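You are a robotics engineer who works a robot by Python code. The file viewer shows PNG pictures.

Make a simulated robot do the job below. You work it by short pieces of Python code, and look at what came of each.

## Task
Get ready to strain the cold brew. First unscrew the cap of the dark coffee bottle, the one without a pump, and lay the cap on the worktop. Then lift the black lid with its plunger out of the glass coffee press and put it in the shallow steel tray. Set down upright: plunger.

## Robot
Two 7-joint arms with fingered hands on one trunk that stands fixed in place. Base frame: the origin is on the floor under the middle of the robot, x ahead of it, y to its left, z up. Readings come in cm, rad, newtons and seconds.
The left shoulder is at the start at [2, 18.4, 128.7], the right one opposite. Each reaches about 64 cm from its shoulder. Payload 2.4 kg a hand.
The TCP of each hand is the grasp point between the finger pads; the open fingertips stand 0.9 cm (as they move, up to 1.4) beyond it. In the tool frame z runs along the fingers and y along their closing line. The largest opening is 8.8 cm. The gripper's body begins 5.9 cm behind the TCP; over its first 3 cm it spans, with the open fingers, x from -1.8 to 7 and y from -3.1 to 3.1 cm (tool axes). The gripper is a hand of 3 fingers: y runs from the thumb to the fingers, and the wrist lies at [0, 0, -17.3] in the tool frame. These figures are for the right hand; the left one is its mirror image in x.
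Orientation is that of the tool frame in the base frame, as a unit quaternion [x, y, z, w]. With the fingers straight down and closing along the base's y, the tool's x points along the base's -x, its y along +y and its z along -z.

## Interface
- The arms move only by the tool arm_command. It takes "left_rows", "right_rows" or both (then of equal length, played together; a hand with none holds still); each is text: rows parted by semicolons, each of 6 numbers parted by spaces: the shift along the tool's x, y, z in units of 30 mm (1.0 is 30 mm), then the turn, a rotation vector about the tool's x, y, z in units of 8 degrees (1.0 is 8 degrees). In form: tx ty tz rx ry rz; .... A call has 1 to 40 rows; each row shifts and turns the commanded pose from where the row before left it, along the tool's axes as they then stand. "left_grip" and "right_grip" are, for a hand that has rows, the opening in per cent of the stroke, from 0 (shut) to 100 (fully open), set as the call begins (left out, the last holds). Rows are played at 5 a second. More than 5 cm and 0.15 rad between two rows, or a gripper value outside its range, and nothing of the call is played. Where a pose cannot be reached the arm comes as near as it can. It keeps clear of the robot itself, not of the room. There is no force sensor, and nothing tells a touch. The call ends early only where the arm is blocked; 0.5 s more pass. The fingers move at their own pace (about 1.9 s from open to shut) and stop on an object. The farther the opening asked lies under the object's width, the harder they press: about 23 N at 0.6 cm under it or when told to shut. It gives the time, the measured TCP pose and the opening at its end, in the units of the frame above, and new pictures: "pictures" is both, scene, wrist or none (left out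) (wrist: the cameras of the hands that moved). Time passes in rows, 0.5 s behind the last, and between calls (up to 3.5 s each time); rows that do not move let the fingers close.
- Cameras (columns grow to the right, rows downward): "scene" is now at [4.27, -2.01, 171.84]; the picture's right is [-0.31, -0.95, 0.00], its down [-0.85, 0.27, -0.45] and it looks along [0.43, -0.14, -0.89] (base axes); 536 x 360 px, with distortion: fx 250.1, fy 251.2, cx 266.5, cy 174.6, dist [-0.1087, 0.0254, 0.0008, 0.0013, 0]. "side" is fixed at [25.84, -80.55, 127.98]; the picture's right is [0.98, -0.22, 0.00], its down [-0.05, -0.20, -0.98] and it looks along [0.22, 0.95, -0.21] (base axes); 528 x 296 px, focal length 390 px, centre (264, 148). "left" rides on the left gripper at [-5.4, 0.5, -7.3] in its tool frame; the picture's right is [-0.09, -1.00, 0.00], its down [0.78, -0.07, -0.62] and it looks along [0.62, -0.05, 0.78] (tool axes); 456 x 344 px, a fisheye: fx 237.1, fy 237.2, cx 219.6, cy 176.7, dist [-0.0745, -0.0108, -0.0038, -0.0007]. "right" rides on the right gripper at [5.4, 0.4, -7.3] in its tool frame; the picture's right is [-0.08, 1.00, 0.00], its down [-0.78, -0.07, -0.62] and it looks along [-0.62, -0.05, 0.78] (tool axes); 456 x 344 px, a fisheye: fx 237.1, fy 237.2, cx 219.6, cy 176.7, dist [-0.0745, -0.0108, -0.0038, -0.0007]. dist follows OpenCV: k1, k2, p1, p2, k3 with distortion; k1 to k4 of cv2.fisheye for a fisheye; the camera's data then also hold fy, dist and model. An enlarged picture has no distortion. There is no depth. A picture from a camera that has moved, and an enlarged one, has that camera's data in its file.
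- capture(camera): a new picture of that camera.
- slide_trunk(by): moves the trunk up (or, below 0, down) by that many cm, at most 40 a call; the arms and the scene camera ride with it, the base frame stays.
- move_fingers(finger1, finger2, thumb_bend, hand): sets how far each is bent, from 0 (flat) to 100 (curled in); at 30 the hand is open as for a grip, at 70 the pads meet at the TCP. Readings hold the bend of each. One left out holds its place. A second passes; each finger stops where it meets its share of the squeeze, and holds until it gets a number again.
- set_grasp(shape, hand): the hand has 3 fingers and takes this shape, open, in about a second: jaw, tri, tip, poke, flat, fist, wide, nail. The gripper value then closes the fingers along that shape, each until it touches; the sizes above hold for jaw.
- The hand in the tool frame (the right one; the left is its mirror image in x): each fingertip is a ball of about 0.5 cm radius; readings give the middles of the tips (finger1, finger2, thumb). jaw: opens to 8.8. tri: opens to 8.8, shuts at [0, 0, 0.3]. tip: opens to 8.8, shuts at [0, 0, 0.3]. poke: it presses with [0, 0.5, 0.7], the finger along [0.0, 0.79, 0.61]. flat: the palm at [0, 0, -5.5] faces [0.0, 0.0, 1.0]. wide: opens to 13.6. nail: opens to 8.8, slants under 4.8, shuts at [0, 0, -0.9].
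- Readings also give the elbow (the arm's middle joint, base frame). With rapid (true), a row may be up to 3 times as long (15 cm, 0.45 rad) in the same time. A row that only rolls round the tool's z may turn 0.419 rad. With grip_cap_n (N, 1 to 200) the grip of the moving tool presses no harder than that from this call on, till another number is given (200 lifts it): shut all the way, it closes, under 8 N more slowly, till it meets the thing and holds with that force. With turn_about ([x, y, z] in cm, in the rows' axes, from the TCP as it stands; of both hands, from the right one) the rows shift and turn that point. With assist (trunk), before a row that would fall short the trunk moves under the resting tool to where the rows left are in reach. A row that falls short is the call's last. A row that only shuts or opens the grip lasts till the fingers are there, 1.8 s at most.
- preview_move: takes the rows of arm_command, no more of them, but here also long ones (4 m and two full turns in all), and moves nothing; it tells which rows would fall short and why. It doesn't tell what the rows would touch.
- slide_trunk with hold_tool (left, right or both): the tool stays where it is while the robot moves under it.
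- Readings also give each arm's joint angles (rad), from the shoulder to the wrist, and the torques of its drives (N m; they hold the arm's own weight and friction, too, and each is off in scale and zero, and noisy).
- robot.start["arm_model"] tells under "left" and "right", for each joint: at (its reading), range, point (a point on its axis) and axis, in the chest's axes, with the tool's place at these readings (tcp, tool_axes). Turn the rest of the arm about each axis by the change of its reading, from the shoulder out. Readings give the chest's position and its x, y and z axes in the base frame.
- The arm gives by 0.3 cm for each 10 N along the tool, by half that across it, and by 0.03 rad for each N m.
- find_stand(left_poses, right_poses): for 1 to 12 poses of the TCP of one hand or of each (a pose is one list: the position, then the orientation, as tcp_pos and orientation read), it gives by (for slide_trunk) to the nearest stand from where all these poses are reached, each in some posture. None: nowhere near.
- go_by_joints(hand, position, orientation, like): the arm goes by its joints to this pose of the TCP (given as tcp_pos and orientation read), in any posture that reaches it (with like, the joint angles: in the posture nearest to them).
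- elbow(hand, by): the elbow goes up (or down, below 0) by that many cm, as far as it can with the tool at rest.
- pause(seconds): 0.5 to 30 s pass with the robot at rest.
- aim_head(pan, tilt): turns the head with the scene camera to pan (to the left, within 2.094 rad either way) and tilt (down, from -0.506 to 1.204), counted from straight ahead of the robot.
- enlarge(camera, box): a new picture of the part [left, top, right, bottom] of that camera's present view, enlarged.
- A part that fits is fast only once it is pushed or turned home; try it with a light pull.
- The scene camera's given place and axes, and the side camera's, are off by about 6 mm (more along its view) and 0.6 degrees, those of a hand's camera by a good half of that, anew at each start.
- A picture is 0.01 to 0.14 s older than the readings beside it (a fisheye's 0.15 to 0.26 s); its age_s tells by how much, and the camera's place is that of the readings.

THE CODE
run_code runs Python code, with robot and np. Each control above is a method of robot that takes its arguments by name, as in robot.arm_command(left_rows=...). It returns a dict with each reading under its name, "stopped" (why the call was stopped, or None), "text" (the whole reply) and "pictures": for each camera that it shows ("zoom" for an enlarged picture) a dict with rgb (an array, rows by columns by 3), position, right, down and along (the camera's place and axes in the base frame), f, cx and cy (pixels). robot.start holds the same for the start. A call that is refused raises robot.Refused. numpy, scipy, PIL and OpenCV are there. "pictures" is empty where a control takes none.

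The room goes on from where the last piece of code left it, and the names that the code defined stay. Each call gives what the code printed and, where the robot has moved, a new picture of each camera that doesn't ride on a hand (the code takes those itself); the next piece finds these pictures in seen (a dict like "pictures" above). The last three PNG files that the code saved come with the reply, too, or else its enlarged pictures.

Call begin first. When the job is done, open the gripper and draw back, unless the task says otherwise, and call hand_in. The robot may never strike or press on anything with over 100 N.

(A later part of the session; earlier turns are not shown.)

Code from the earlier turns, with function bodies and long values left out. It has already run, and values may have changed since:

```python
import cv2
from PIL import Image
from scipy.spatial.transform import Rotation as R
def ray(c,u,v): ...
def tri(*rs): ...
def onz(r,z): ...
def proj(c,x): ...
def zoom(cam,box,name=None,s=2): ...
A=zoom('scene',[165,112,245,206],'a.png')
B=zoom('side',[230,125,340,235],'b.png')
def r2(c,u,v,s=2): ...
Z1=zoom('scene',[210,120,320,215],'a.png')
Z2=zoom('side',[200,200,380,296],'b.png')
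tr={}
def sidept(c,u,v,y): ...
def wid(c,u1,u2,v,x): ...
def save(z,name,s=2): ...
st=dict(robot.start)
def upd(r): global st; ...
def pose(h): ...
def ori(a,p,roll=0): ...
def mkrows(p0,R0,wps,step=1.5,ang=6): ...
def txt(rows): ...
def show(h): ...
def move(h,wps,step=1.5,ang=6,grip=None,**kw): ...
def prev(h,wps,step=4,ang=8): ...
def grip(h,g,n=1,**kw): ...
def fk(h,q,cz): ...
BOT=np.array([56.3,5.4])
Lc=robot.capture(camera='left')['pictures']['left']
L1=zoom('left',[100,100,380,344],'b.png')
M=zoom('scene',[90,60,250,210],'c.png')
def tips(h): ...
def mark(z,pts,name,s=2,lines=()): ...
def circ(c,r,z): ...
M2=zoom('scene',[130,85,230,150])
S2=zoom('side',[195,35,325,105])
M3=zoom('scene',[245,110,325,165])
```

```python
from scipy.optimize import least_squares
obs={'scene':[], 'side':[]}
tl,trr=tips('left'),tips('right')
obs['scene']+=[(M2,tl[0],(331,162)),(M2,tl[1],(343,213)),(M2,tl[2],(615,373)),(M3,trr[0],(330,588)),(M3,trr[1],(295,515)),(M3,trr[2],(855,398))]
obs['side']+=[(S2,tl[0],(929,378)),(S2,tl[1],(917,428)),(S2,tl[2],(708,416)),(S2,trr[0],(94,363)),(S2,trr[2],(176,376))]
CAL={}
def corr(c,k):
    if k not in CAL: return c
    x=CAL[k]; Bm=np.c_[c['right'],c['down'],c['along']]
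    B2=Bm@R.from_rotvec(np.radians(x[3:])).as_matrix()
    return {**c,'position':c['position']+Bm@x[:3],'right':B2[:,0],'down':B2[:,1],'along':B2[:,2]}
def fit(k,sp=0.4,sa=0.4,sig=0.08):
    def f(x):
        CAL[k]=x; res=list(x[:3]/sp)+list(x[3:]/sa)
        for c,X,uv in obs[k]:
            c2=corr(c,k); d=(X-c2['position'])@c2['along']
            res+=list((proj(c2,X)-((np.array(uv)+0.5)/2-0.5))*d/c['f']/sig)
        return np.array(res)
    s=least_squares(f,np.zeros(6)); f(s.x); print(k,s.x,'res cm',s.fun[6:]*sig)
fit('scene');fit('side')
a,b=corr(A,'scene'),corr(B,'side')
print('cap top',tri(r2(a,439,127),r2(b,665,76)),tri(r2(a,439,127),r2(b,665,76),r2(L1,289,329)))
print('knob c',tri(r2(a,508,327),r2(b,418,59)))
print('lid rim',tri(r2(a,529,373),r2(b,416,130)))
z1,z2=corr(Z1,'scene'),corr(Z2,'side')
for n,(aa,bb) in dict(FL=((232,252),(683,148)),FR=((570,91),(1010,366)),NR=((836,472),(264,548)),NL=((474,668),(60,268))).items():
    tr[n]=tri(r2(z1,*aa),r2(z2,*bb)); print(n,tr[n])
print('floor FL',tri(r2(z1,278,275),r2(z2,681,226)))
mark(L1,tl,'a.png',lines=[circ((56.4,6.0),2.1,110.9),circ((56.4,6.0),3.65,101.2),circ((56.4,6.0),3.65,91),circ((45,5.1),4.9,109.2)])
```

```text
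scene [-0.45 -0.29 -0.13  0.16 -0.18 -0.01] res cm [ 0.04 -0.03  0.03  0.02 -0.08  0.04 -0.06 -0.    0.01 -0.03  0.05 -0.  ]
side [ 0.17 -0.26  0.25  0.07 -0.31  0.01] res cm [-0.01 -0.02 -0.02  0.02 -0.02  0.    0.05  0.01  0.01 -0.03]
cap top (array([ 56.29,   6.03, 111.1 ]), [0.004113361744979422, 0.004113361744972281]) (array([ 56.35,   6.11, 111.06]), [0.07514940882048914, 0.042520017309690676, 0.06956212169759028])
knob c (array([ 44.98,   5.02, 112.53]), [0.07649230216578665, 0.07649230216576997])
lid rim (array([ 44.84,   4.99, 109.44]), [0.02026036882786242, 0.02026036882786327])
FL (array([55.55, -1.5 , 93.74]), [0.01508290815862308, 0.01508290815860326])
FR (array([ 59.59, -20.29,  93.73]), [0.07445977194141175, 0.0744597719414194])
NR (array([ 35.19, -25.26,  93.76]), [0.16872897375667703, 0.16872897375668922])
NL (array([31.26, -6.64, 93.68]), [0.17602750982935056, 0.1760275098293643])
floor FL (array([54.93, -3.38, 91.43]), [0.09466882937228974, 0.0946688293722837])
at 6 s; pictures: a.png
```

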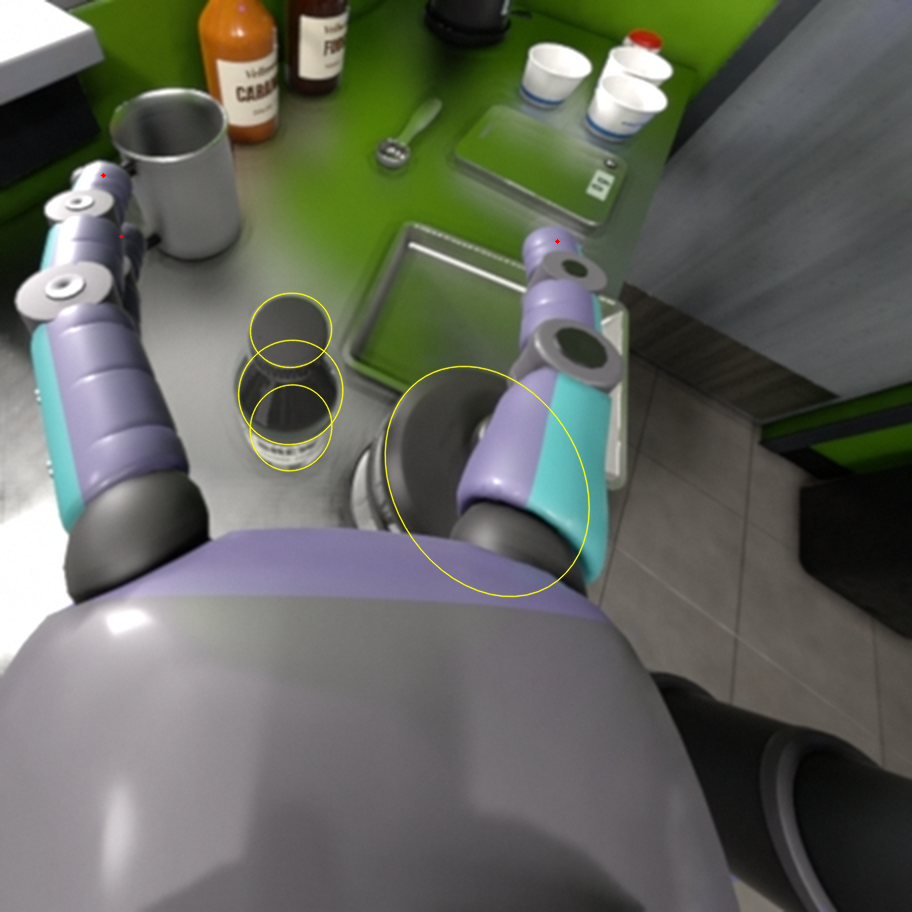

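```python
ims=[]
for g in (83,48,0):
    grip('left',g); print(st['left_bend'],st['left_fingertips'])
    z=zoom('scene',[135,90,195,135]); ims.append(z['rgb'])
r=upd(robot.set_grasp(shape='wide',hand='left')); print(st['left_bend'],st['left_fingertips'],st['left_gripper_width'])
ims.append(zoom('scene',[135,90,195,135])['rgb'])
grip('left',54); print(st['left_bend'],st['left_fingertips'],st['left_gripper_width'])
ims.append(zoom('scene',[135,90,195,135])['rgb'])
r=upd(robot.set_grasp(shape='tri',hand='left')); grip('left',83); print(st['left_bend'],st['left_fingertips'],st['left_gripper_width'])
ims.append(zoom('scene',[135,90,195,135])['rgb'])
r=upd(robot.set_grasp(shape='jaw',hand='left'))
Image.fromarray(np.vstack([np.hstack(ims[:3]),np.hstack(ims[3:])])).save('a.png')
```

```text
left t 7.0 p [ 52.99   8.49 124.02] z [0.554, -0.792, -0.256] y [0.819, 0.573, -0.0] w 6.81 q [1.756, 0.607, 1.203, 1.141, 0.012, -0.473, 0.134] elb [22.84, 30.24, 131.79] chest 128.7 tq [8.51, -1.09, 2.36, -0.93, 0.06, 0.05, -0.1]
[38.0, 38.0, 39.0] [[-0.79, 4.17, 0.33], [0.79, 4.11, 0.24], [0.03, -4.21, 0.32]]
left t 8.5 p [ 52.99   8.49 124.02] z [0.554, -0.792, -0.256] y [0.819, 0.573, -0.0] w 3.8 q [1.756, 0.607, 1.203, 1.141, 0.012, -0.473, 0.134] elb [22.84, 30.24, 131.79] chest 128.7 tq [8.5, -1.08, 2.36, -0.97, 0.07, 0.03, -0.12]
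[53.0, 53.0, 52.0] [[-0.82, 2.35, 0.29], [0.84, 2.49, 0.28], [-0.01, -2.57, 0.28]]
left t 10.4 p [ 52.99   8.49 124.02] z [0.554, -0.792, -0.256] y [0.819, 0.573, -0.0] w 0.0 q [1.756, 0.607, 1.203, 1.141, 0.012, -0.473, 0.134] elb [22.84, 30.24, 131.79] chest 128.7 tq [8.54, -1.07, 2.3, -0.94, 0.08, 0.03, -0.11]
[73.0, 73.0, 72.0] [[-0.76, -0.06, 0.36], [0.87, 0.13, 0.3], [-0.03, -0.08, 0.07]]
[2.0, 2.0, 20.0] [[-0.74, 6.84, -0.79], [0.85, 6.81, -0.79], [0.01, -6.9, -0.98]] 13.36
left t 14.6 p [ 52.99   8.49 124.02] z [0.554, -0.792, -0.256] y [0.819, 0.573, -0.0] w 7.09 q [1.756, 0.607, 1.203, 1.141, 0.012, -0.473, 0.134] elb [22.84, 30.24, 131.79] chest 128.7 tq [8.52, -1.1, 2.37, -0.94, 0.07, 0.05, -0.11]
[37.0, 37.0, 38.0] [[-0.79, 4.23, 0.43], [0.82, 4.17, 0.43], [-0.04, -4.2, 0.34]] 7.09
left t 16.9 p [ 52.99   8.49 124.02] z [0.554, -0.792, -0.256] y [0.819, 0.573, -0.0] w 7.23 q [1.756, 0.607, 1.203, 1.141, 0.012, -0.473, 0.134] elb [22.84, 30.24, 131.79] chest 128.7 tq [8.54, -1.13, 2.27, -0.95, 0.08, 0.05, -0.09]
[37.0, 37.0, 37.0] [[-0.8, 4.2, 0.35], [0.8, 4.2, 0.43], [-0.01, -4.25, 0.29]] 7.23
at 18 s; pictures: scene, side, a.png
```

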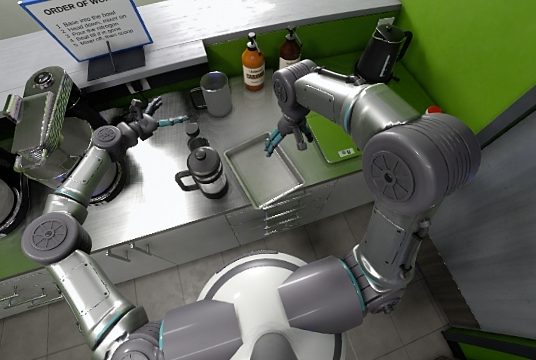

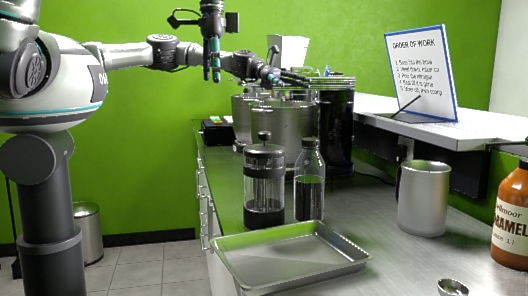

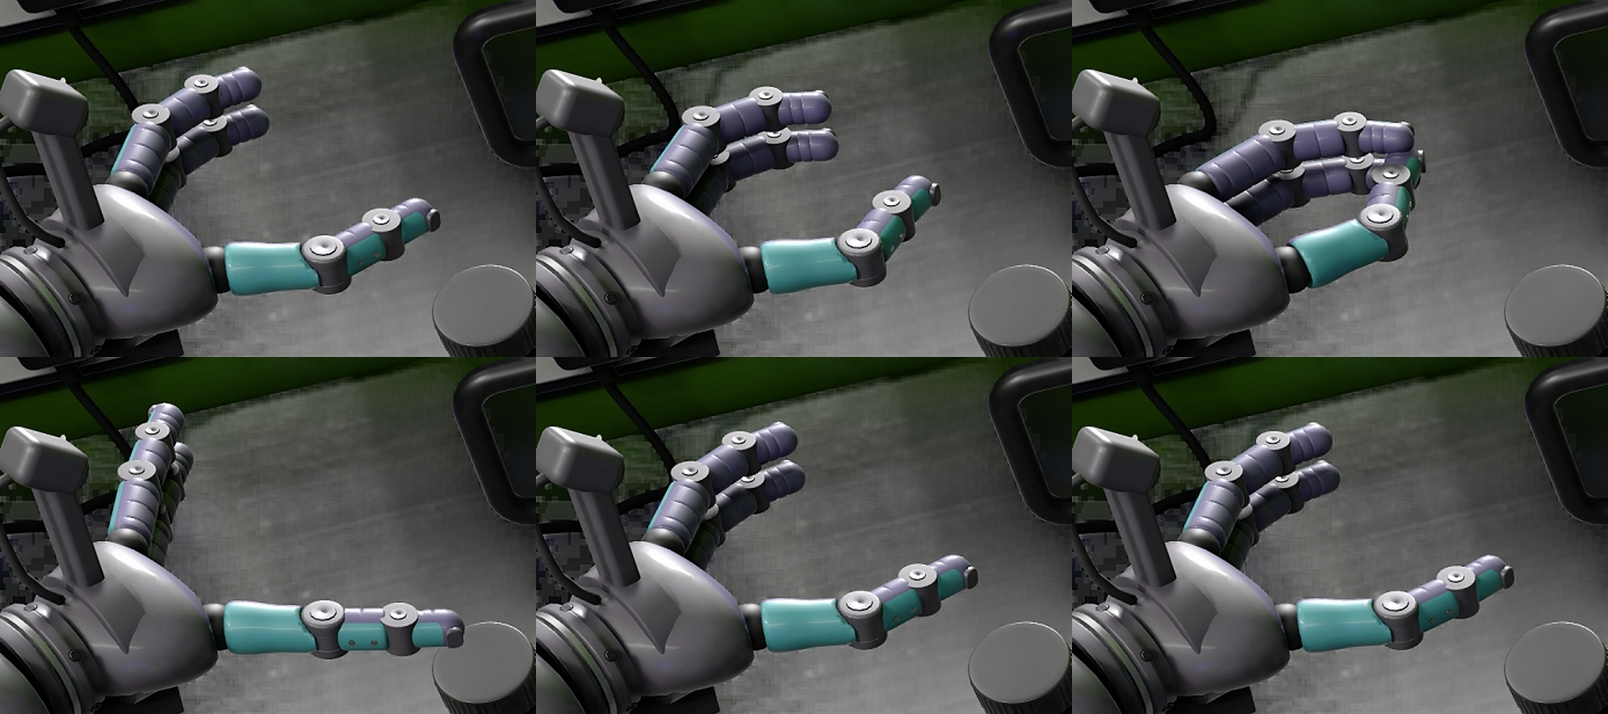

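```python
def intool(h,r,x):
    p,Rr=pose(h); o=Rr.inv().apply(r[0]-p); d=Rr.inv().apply(r[1]); return o+d*(x-o[0])/d[0]
m2=corr(M2,'scene')
for n,uv,x in [('th1',(460,387),-0.9),('th1 edge',(433,388),-0.9),('th2',(555,370),-0.85),('f1',(235,218),-1.55),('f2',(287,172),-1.5)]: print(n,intool('left',r2(m2,*uv),x))
z=corr(zoom('scene',[135,90,195,135]),'scene')
for n,uv,x in [('th1',(325,248),-0.9),('th2',(381,219),-0.85),('f1',(150,113),-1.55),('f2',(201,83),-1.5)]: print('at 7.3',n,intool('left',ray(z,*uv),x))
print('handle',[onz(r2(corr(A,'scene'),312,500),z) for z in (104,105,106)])
p,Rr=pose('right'); move('right',[(p+[0,-4,11],Rr)])
BOT=np.array([56.35,6.05]); PR=np.array([44.9,5.0])
oL=ori(-57,0)
G=np.r_[BOT,0]+oL.apply([0,0,0.5])
prev('left',[((G[0],G[1],127.5),oL)])
```

```text
th1 [-0.9  -3.91 -3.17]
th1 edge [-0.9  -3.54 -3.63]
th2 [-0.85 -4.84 -1.17]
f1 [-1.55  3.64 -3.29]
f2 [-1.5   4.4  -1.24]
at 7.3 th1 [-0.9  -4.38 -3.48]
at 7.3 th2 [-0.85 -4.4  -1.28]
at 7.3 f1 [-1.55  3.71 -3.48]
at 7.3 f2 [-1.5   4.03 -1.29]
handle [array([ 45.18,  15.15, 104.  ]), array([ 44.59,  14.91, 105.  ]), array([ 43.99,  14.66, 106.  ])]
right t 19.8 p [ 31.98 -19.44 137.37] z [0.002, 0.0, -1.0] y [0.0, 1.0, 0.0] w 8.78 q [2.908, 0.141, 0.152, 1.316, -0.171, -1.614, -1.463] elb [9.86, -21.34, 151.36] chest 128.7 tq [2.93, -0.08, 0.42, -1.72, -0.04, 0.06, -0.03]
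2 every row is in reach
left fingertips at the last pose, as now bent (base frame): [[60.9, 8.0, 128.3], [60.9, 8.0, 126.7], [52.6, 2.6, 127.5]]
at 20 s; pictures: scene, side, 050_zoom.png
```

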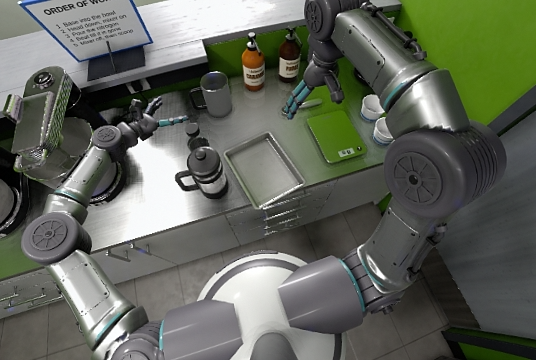

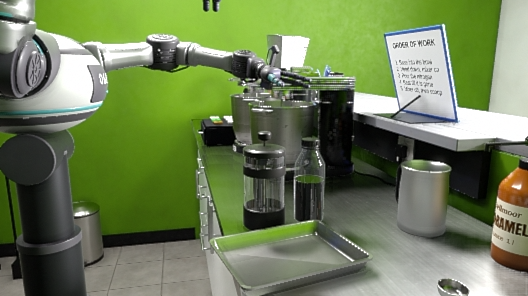

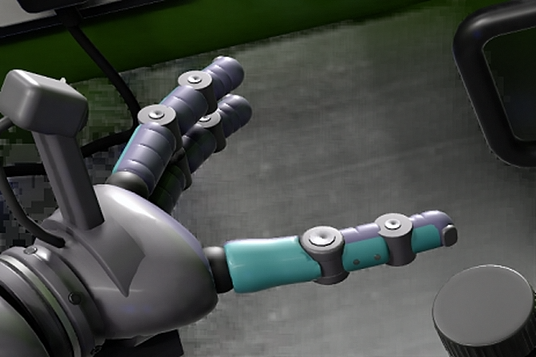

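```python
G2=G+oL.apply([0,-0.25,0])
move('left',[((G2[0],G2[1],127.0),oL)],step=1,ang=3)
r=upd(robot.move_fingers(finger1=18,finger2=18,thumb_bend=30,hand='left')); print(st['left_fingertips'])
r=upd(robot.slide_trunk(by=-7)); show('left')
r=upd(robot.aim_head(pan=0.1,tilt=0.85))
def lines_now(): return [circ(BOT,2.1,111.1),circ(BOT,3.62,101.4),circ(BOT,3.62,91.2),circ(PR,4.9,109.4)]
L1=zoom('left',[100,100,380,344]); mark(L1,tips('left'),'a.png',lines=lines_now())
S2=zoom('side',[200,40,380,200],'b.png')
```

```text
left t 21.4 p [ 56.43   5.45 127.03] z [0.543, -0.84, -0.004] y [0.84, 0.543, 0.001] w 8.79 q [1.56, 0.365, 1.489, 0.689, 0.131, -0.677, -0.094] elb [25.2, 24.49, 128.04] chest 128.7 tq [9.69, -0.55, 1.72, -0.26, 0.14, 0.03, -0.07]
[[-0.77, 5.67, -0.03], [0.83, 5.75, -0.03], [-0.01, -5.04, 0.33]]
left t 23.7 p [ 56.36   5.55 120.06] z [0.54, -0.841, -0.003] y [0.841, 0.54, 0.002] w 9.24 q [1.555, 0.367, 1.515, 0.688, 0.094, -0.677, -0.079] elb [25.48, 24.71, 121.16] chest 121.65 tq [8.88, -0.63, 1.98, -0.57, 0.19, -0.05, -0.15]
at 25 s; pictures: scene, side, a.png, b.png
```

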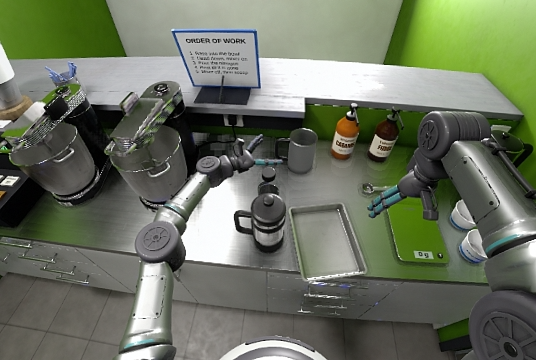

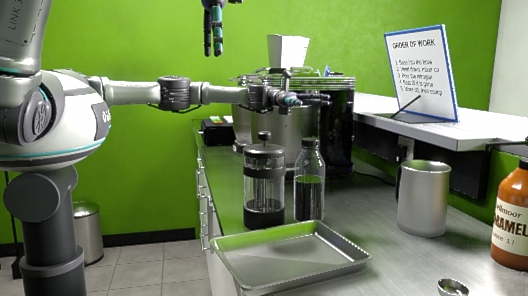

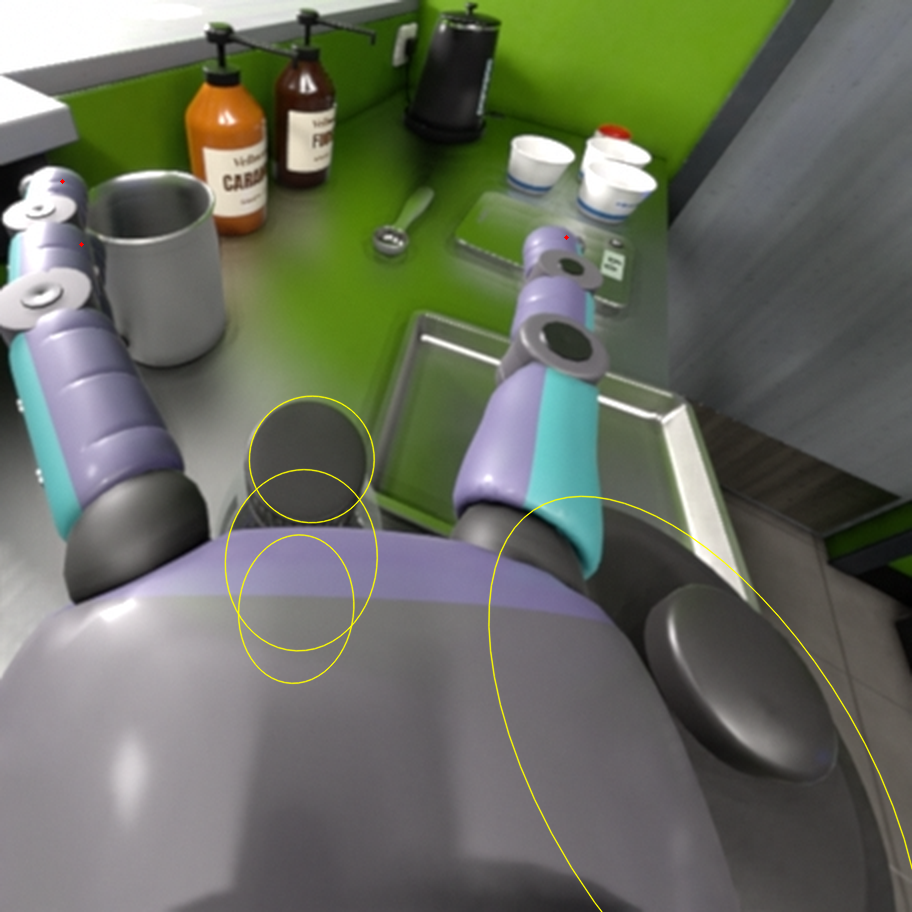

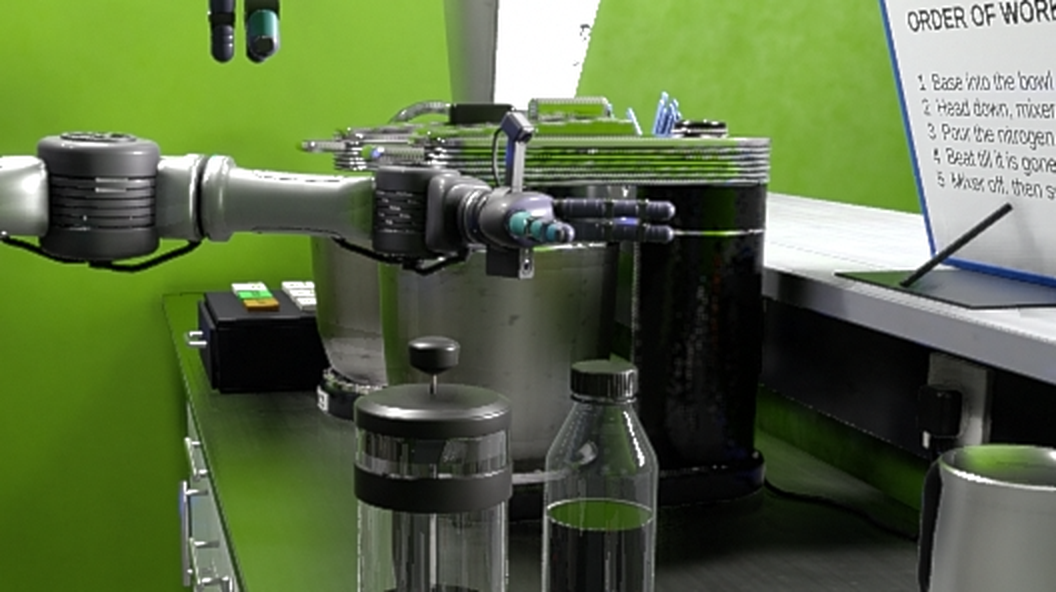

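```python
r=upd(robot.slide_trunk(by=-9)); show('left')
L1=zoom('left',[60,60,400,344]); mark(L1,tips('left'),'a.png',lines=lines_now())
S2=zoom('side',[190,100,370,240],'b.png')
M=zoom('scene',[180,130,320,260],'c.png')
```

```text
left t 26.7 p [ 56.4    5.4  111.14] z [0.543, -0.84, -0.004] y [0.84, 0.543, 0.001] w 9.24 q [1.553, 0.367, 1.511, 0.691, 0.103, -0.675, -0.086] elb [25.16, 24.55, 112.12] chest 112.73 tq [8.94, -0.31, 2.01, -0.28, 0.21, 0.05, -0.14]
at 27 s; pictures: scene, side, a.png, b.png, c.png
```

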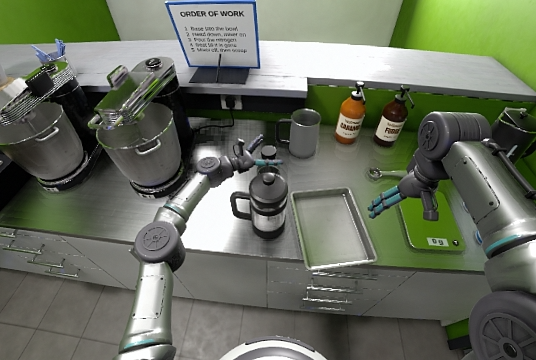

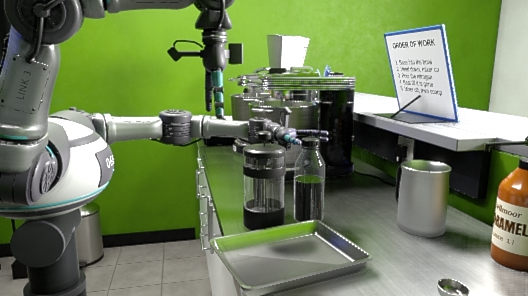

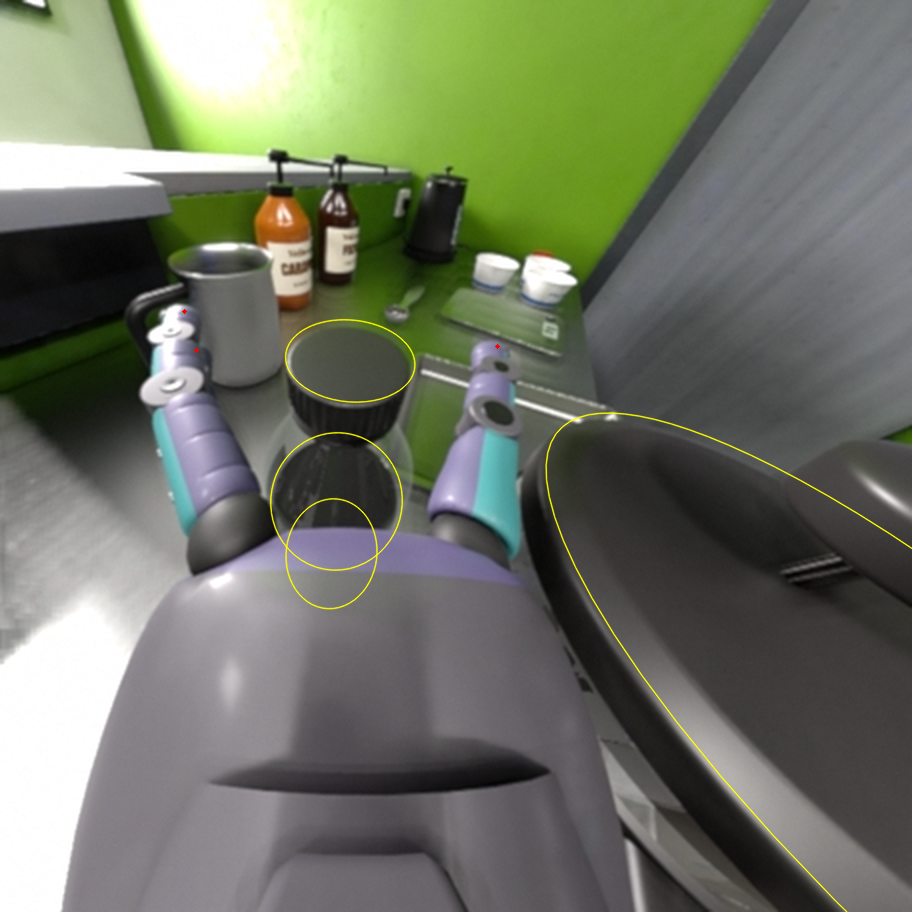

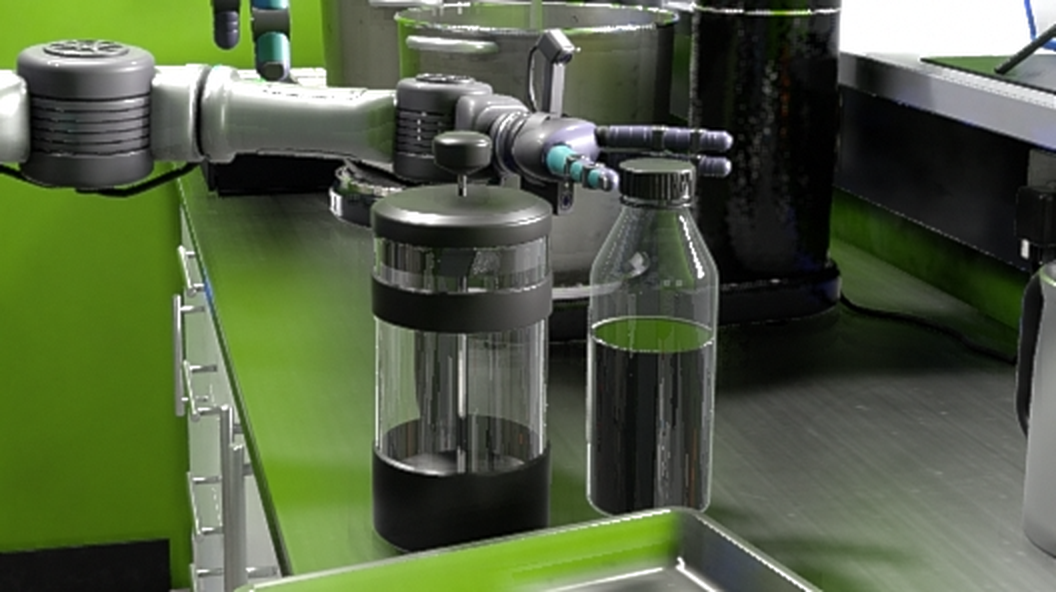

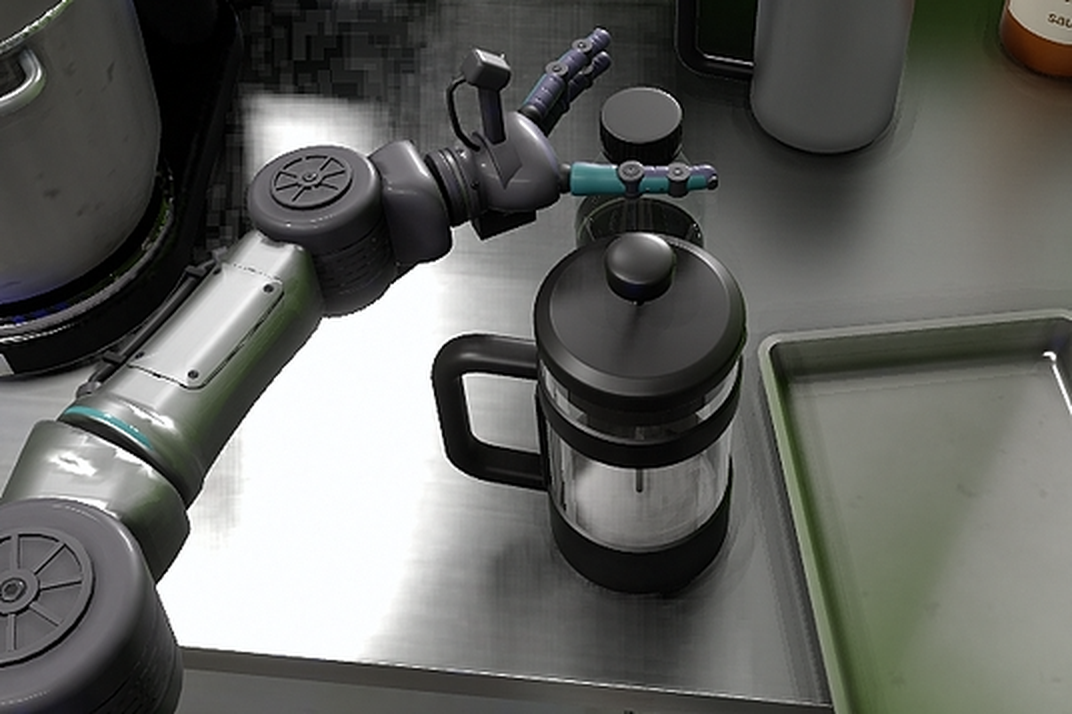

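```python
r=upd(robot.slide_trunk(by=-5)); show('left')
L1=zoom('left',[60,60,400,344]); mark(L1,tips('left'),'a.png',lines=lines_now())
M=zoom('scene',[190,120,310,240],'c.png')
```

```text
left t 27.9 p [ 56.5    5.53 105.96] z [0.544, -0.839, -0.003] y [0.839, 0.544, -0.0] w 9.24 q [1.553, 0.365, 1.508, 0.688, 0.11, -0.677, -0.087] elb [25.29, 24.25, 107.03] chest 107.8 tq [8.88, -0.23, 1.99, -0.21, 0.15, 0.06, -0.14]
at 28 s; pictures: scene, side, a.png, c.png
```

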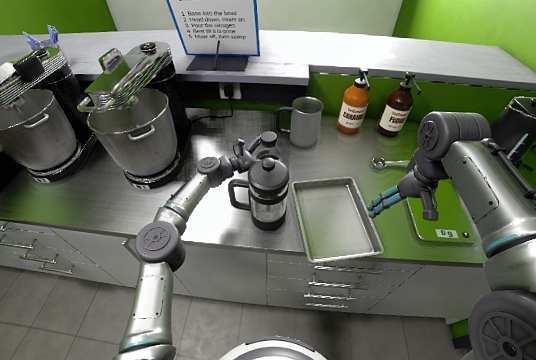

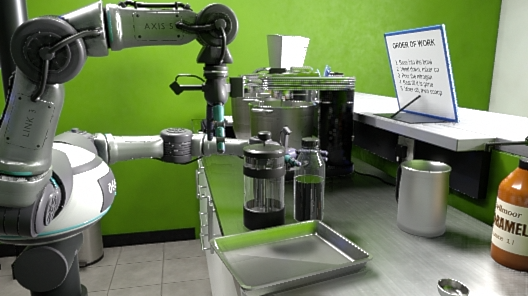

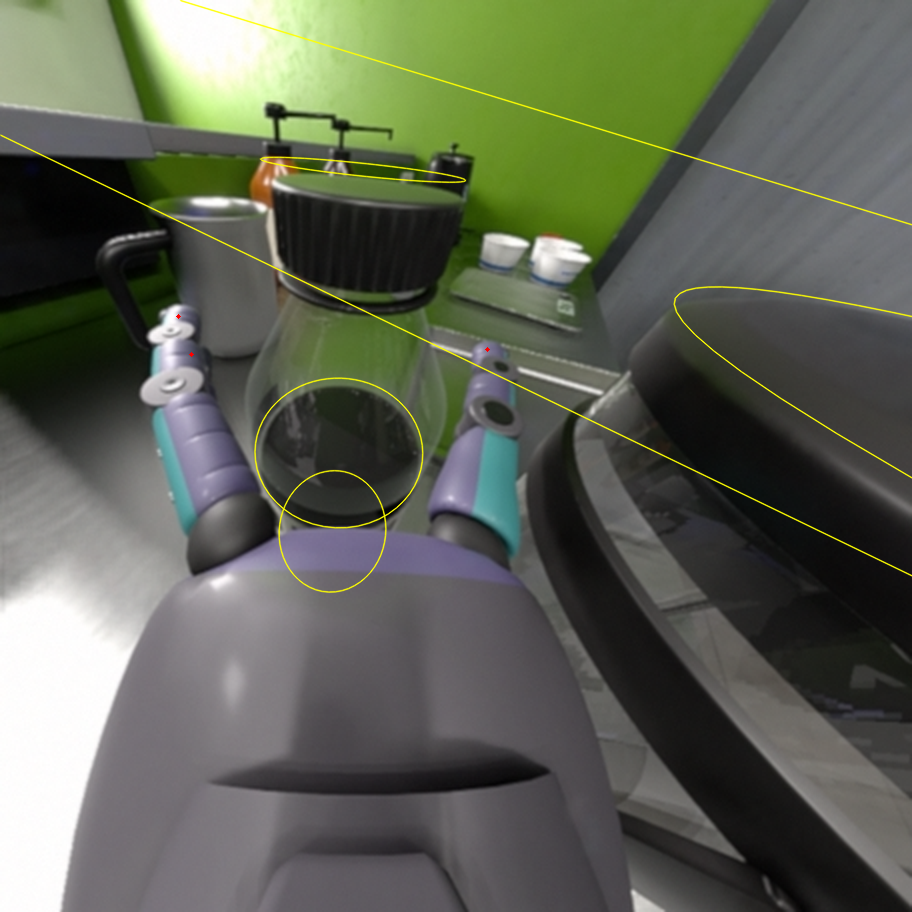

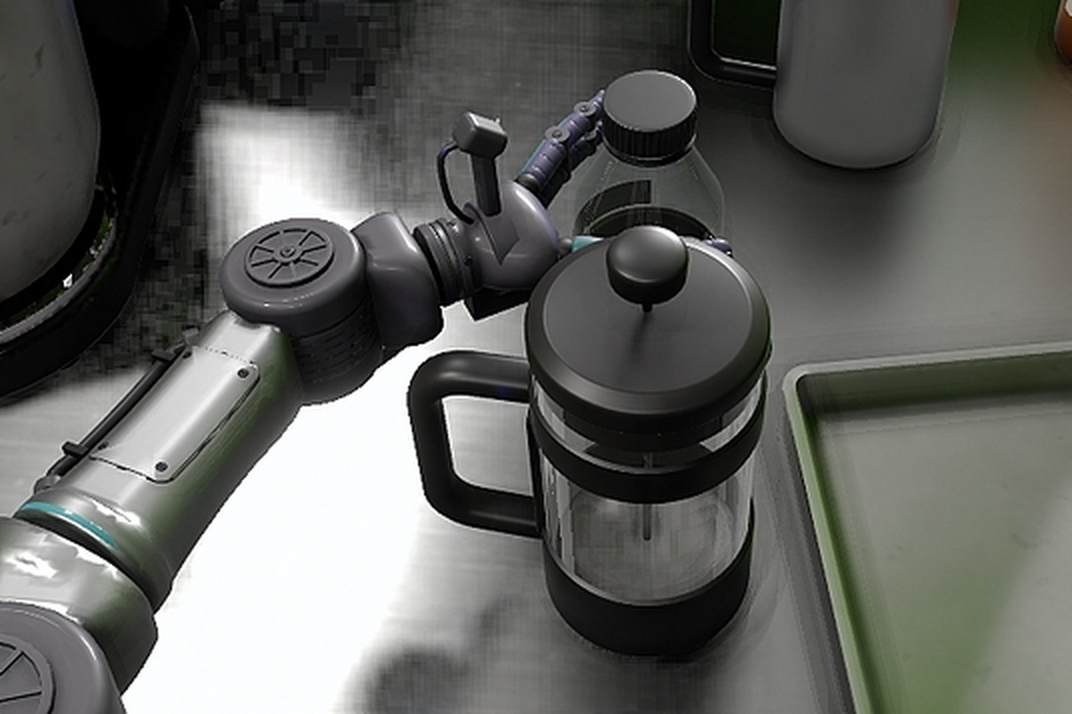

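```python
r=upd(robot.slide_trunk(by=-4.7)); show('left')
move('left',[((G[0],G[1],101.3),oL)],step=0.3)
L1=zoom('left',[60,60,400,344],'a.png')
grip('left',86); 
grip('left',0,n=8); print(st['left_fingertips'],st['left_bend'])
L2=zoom('left',[60,60,400,344],'b.png')
B2=zoom('side',[230,125,340,235],'c.png')
```

```text
left t 29.1 p [ 56.32   5.54 101.31] z [0.543, -0.84, -0.004] y [0.84, 0.543, 0.001] w 9.24 q [1.557, 0.365, 1.501, 0.686, 0.115, -0.679, -0.087] elb [25.35, 24.28, 102.77] chest 103.15 tq [9.22, -0.26, 1.84, -0.22, 0.13, 0.05, -0.16]
left t 29.8 p [ 56.74   5.5  101.18] z [0.541, -0.841, -0.002] y [0.841, 0.541, 0.001] w 9.24 q [1.553, 0.335, 1.501, 0.623, 0.115, -0.712, -0.086] elb [25.17, 23.84, 102.39] chest 103.14 tq [9.88, -0.97, 1.42, -0.61, 0.1, -0.07, -0.06]
left t 30.9 p [ 56.74   5.52 101.18] z [0.545, -0.839, -0.002] y [0.839, 0.545, 0.001] w 7.39 q [1.553, 0.335, 1.501, 0.623, 0.115, -0.712, -0.086] elb [25.17, 23.84, 102.39] chest 103.14 tq [9.34, -0.46, 1.61, -0.59, 0.13, -0.04, -0.1]
left t 33.4 p [ 56.73   5.49 101.19] z [0.542, -0.84, -0.003] y [0.84, 0.542, -0.0] w 6.12 q [1.553, 0.335, 1.501, 0.625, 0.115, -0.71, -0.086] elb [25.17, 23.84, 102.39] chest 103.14 tq [9.24, -0.02, 1.59, -0.92, 0.1, 0.18, -0.13]
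[[-0.83, 3.59, 0.29], [0.84, 3.75, 0.29], [0.06, -3.45, 0.17]] [41.0, 42.0, 42.0]
at 33 s; pictures: scene, side, a.png, b.png, c.png
```

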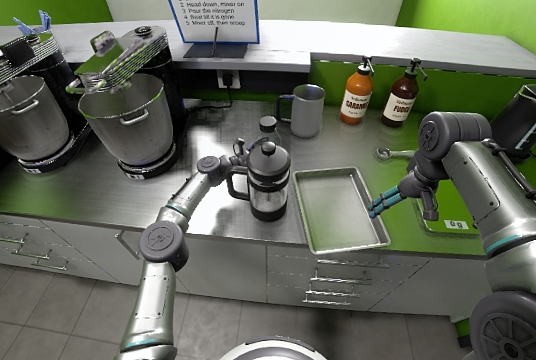

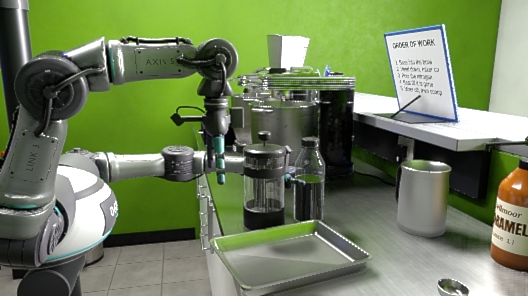

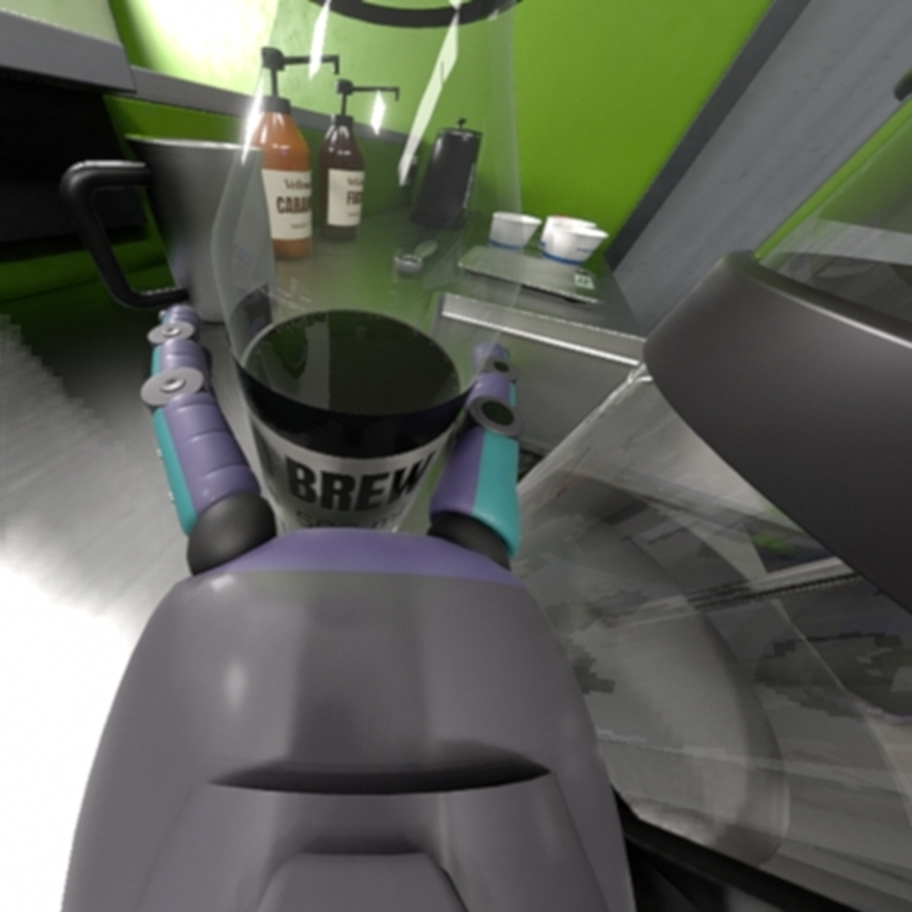

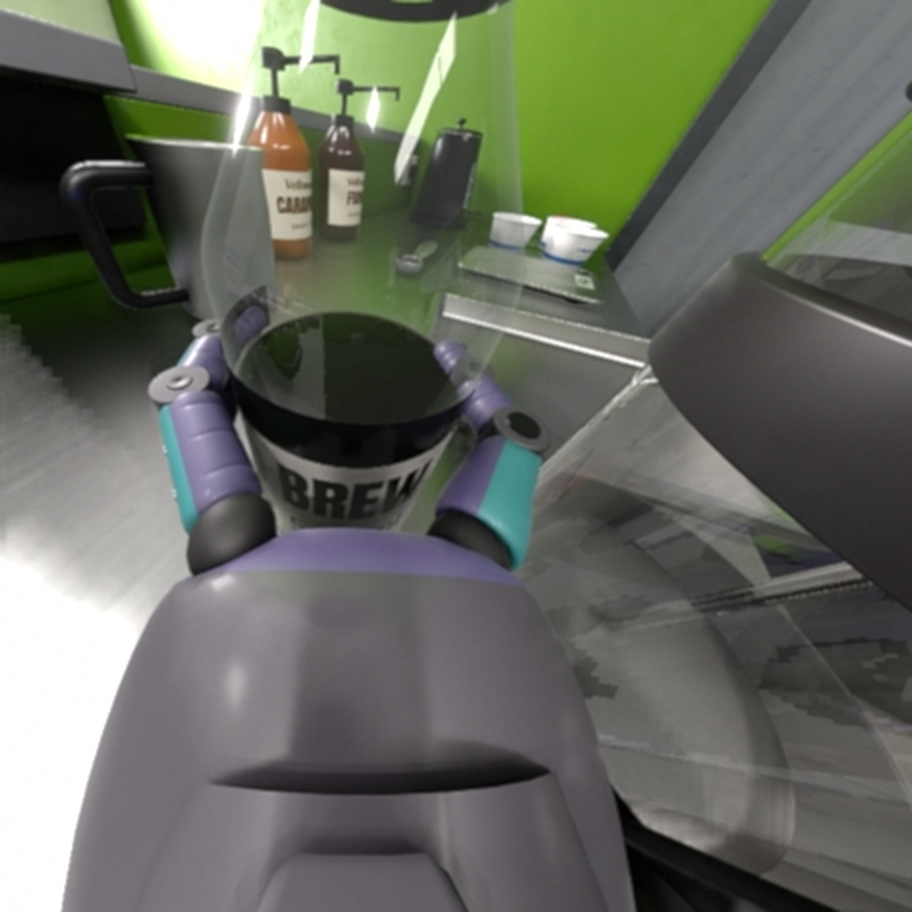

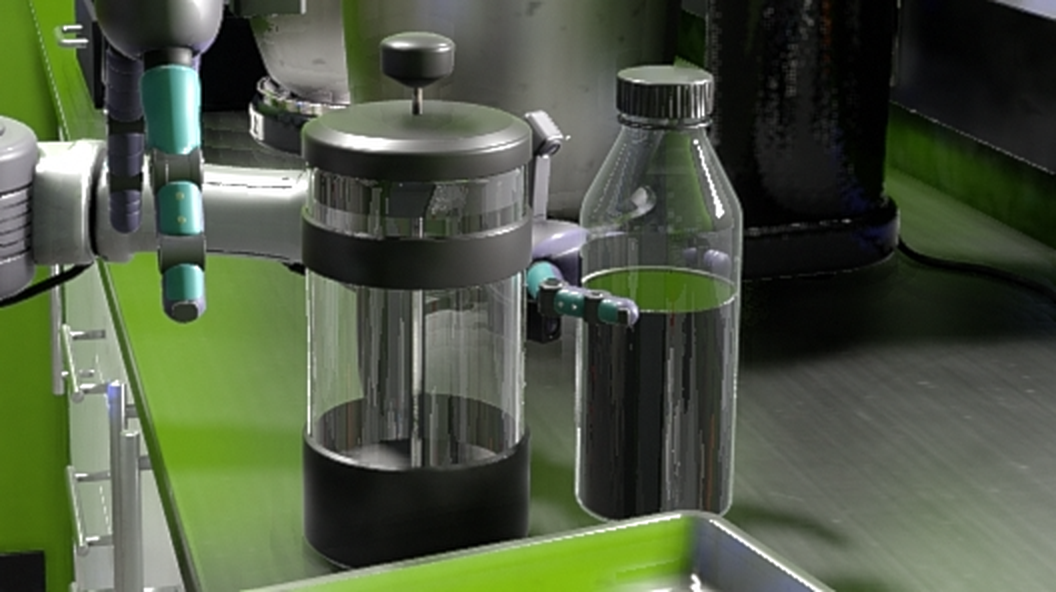

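```python
pL0,RL0=pose('left')
move('left',[(pL0+[0,0.3,1.5],oL),(pL0+[-0.1,2.5,2.0],oL)],step=0.3)
print(st['left_fingertips'],st['left_bend'])
L2=zoom('left',[60,60,400,344],'b.png')
B2=zoom('side',[230,115,340,235],'c.png')
```

```text
left t 37.3 p [ 56.69   8.08 103.31] z [0.552, -0.834, 0.003] y [0.834, 0.552, -0.003] w 6.12 q [1.604, 0.398, 1.477, 0.644, 0.115, -0.745, -0.035] elb [24.96, 25.56, 103.37] chest 103.14 tq [11.89, -0.32, 2.82, -0.51, 0.62, -0.03, -0.1]
[[-0.83, 3.59, 0.29], [0.84, 3.75, 0.29], [0.06, -3.45, 0.17]] [41.0, 41.0, 42.0]
at 37 s; pictures: scene, side, b.png, c.png
```

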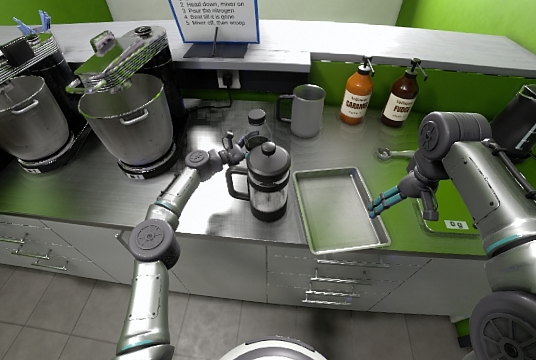

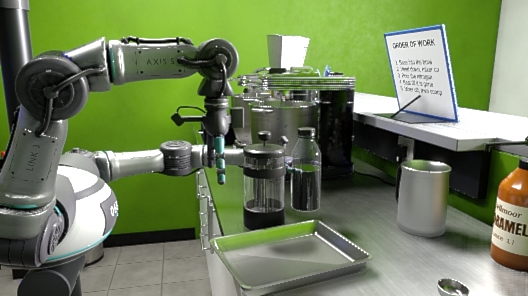

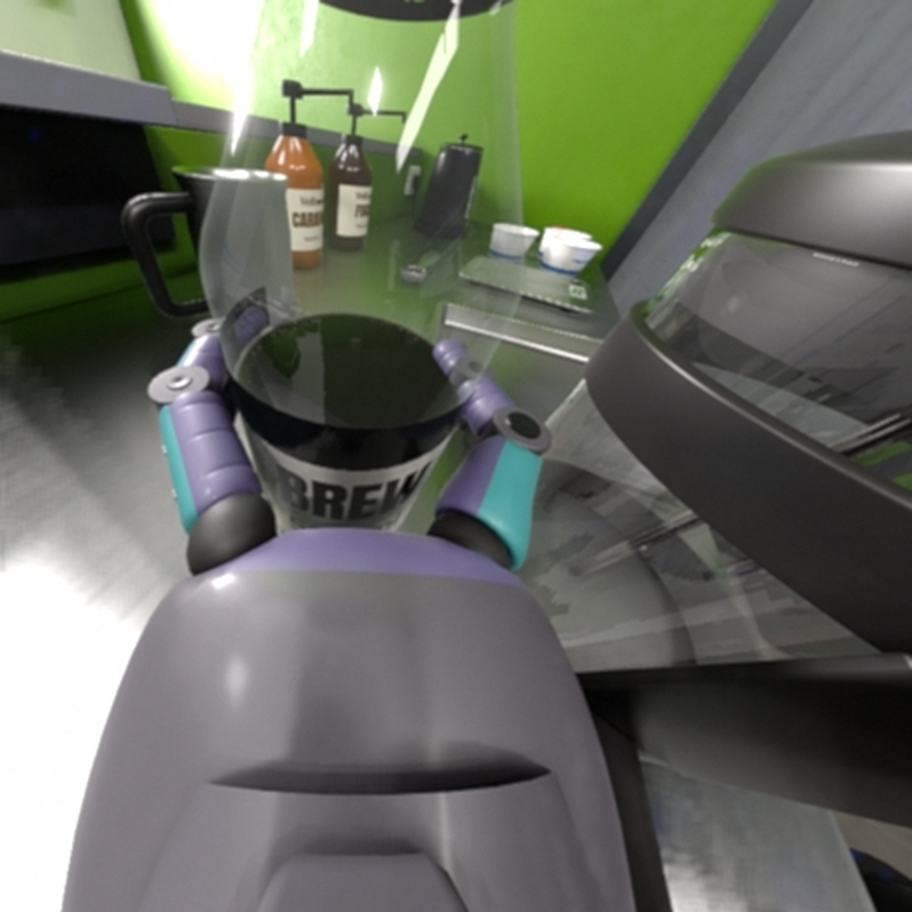

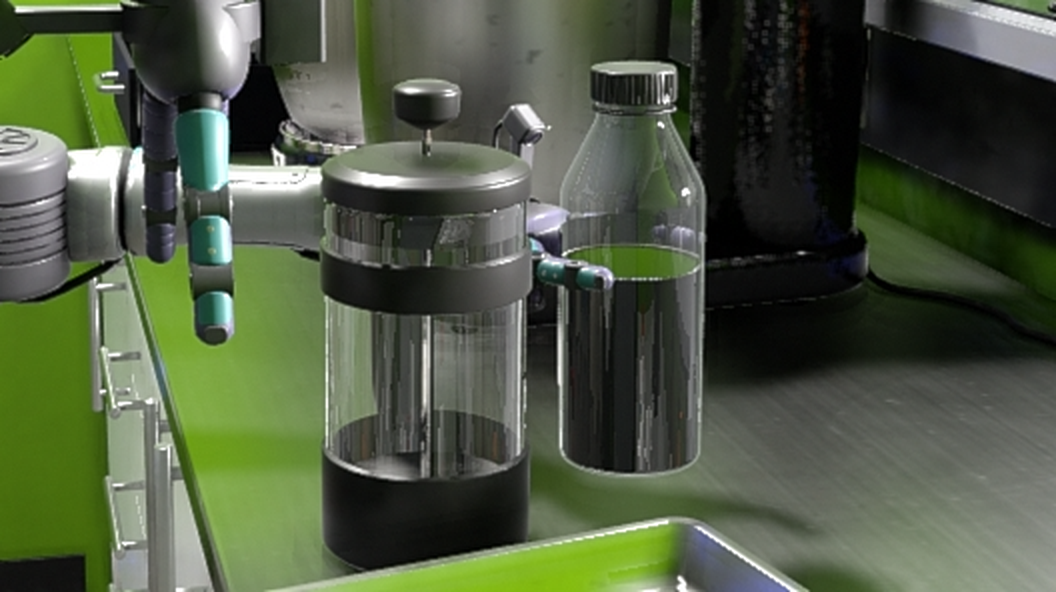

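```python
r=upd(robot.slide_trunk(by=8)); show('left')
r=upd(robot.slide_trunk(by=14)); show('left')
p,Rr=pose('right'); move('right',[((30,-30,p[2]),Rr)])
oT=ori(-45,0)
TB=np.array([42.8,-13.0])
GT=np.r_[TB,0]+oT.apply([0,0,1.0])
prev('left',[((52,-2,127),ori(-50,0)),((GT[0],GT[1],127),oT),((GT[0],GT[1],101.5),oT)])
B2=zoom('side',[200,30,400,235],'c.png')
```

```text
left t 38.8 p [ 56.71   8.19 111.22] z [0.55, -0.835, 0.005] y [0.835, 0.55, -0.006] w 6.12 q [1.6, 0.403, 1.497, 0.653, 0.089, -0.742, -0.024] elb [24.85, 24.98, 111.44] chest 110.9 tq [12.11, -0.91, 2.71, -0.74, 0.58, -0.06, -0.07]
left t 41.1 p [ 56.67   8.06 125.2 ] z [0.549, -0.836, 0.005] y [0.836, 0.549, -0.007] w 6.12 q [1.606, 0.403, 1.484, 0.654, 0.106, -0.74, -0.03] elb [25.01, 25.63, 125.42] chest 124.88 tq [12.11, -0.77, 2.71, -0.72, 0.58, -0.06, -0.07]
right t 43.6 p [ 29.94 -29.99 133.66] z [0.002, 0.0, -1.0] y [0.0, 1.0, 0.0] w 8.78 q [2.962, 0.473, 0.159, 1.292, -0.494, -1.71, -1.562] elb [8.19, -29.02, 145.18] chest 124.96 tq [3.26, -3.22, 1.01, -1.67, 0.02, -0.08, -0.05]
14 every row is in reach
left fingertips at the last pose, as now bent (base frame): [[46.4, -11.1, 102.3], [46.4, -11.1, 100.7], [41.2, -16.1, 101.4]]
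at 44 s; pictures: scene, side, c.png
```

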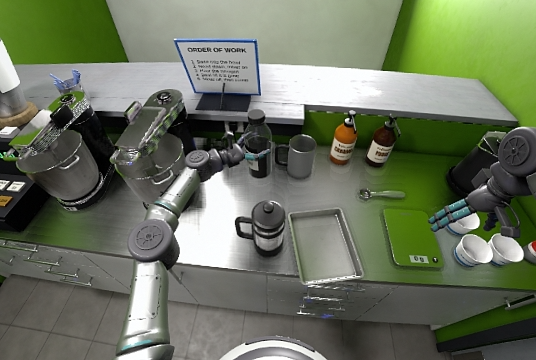

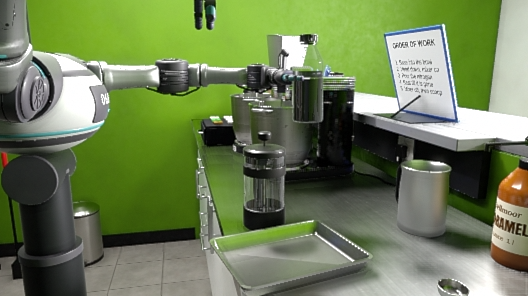

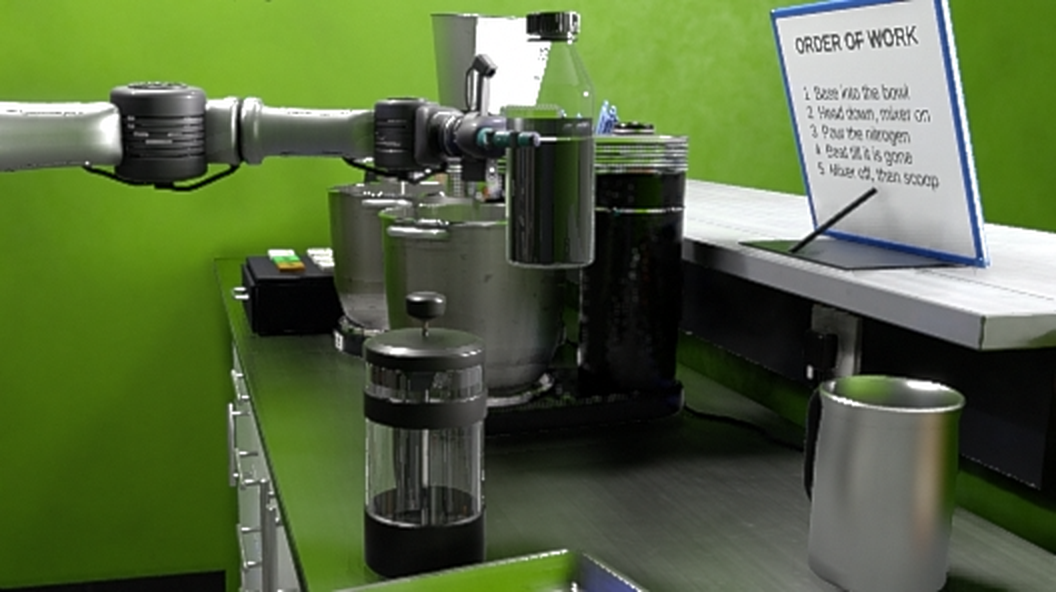

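```python
move('left',[((55.5,6,127),ori(-54,0)),((52,-8,127),ori(-45,0)),((GT[0],GT[1],126),oT)],step=1.0,ang=3)
move('left',[((GT[0],GT[1],106),oT)],step=1.0)
M=zoom('scene',[230,150,400,300],'a.png')
B2=zoom('side',[170,120,400,296],'c.png')
```

```text
left t 49.7 p [ 43.4  -13.56 125.98] z [0.703, -0.711, -0.002] y [0.711, 0.703, 0.001] w 6.1 q [1.618, 0.188, 1.557, 1.634, 0.038, 0.654, 0.009] elb [26.32, 20.13, 126.21] chest 124.96 tq [9.36, -0.86, 4.26, -0.78, -0.69, -0.06, -0.11]
left t 54.0 p [ 43.7  -13.69 105.91] z [0.709, -0.705, -0.001] y [0.705, 0.709, 0.003] w 5.98 q [0.944, 0.086, 1.658, 1.269, -0.939, 0.447, 0.361] elb [21.66, 18.01, 110.92] chest 124.73 tq [8.56, -3.13, 3.44, 1.63, -0.48, 0.29, -0.09]
at 54 s; pictures: scene, side, a.png, c.png
```

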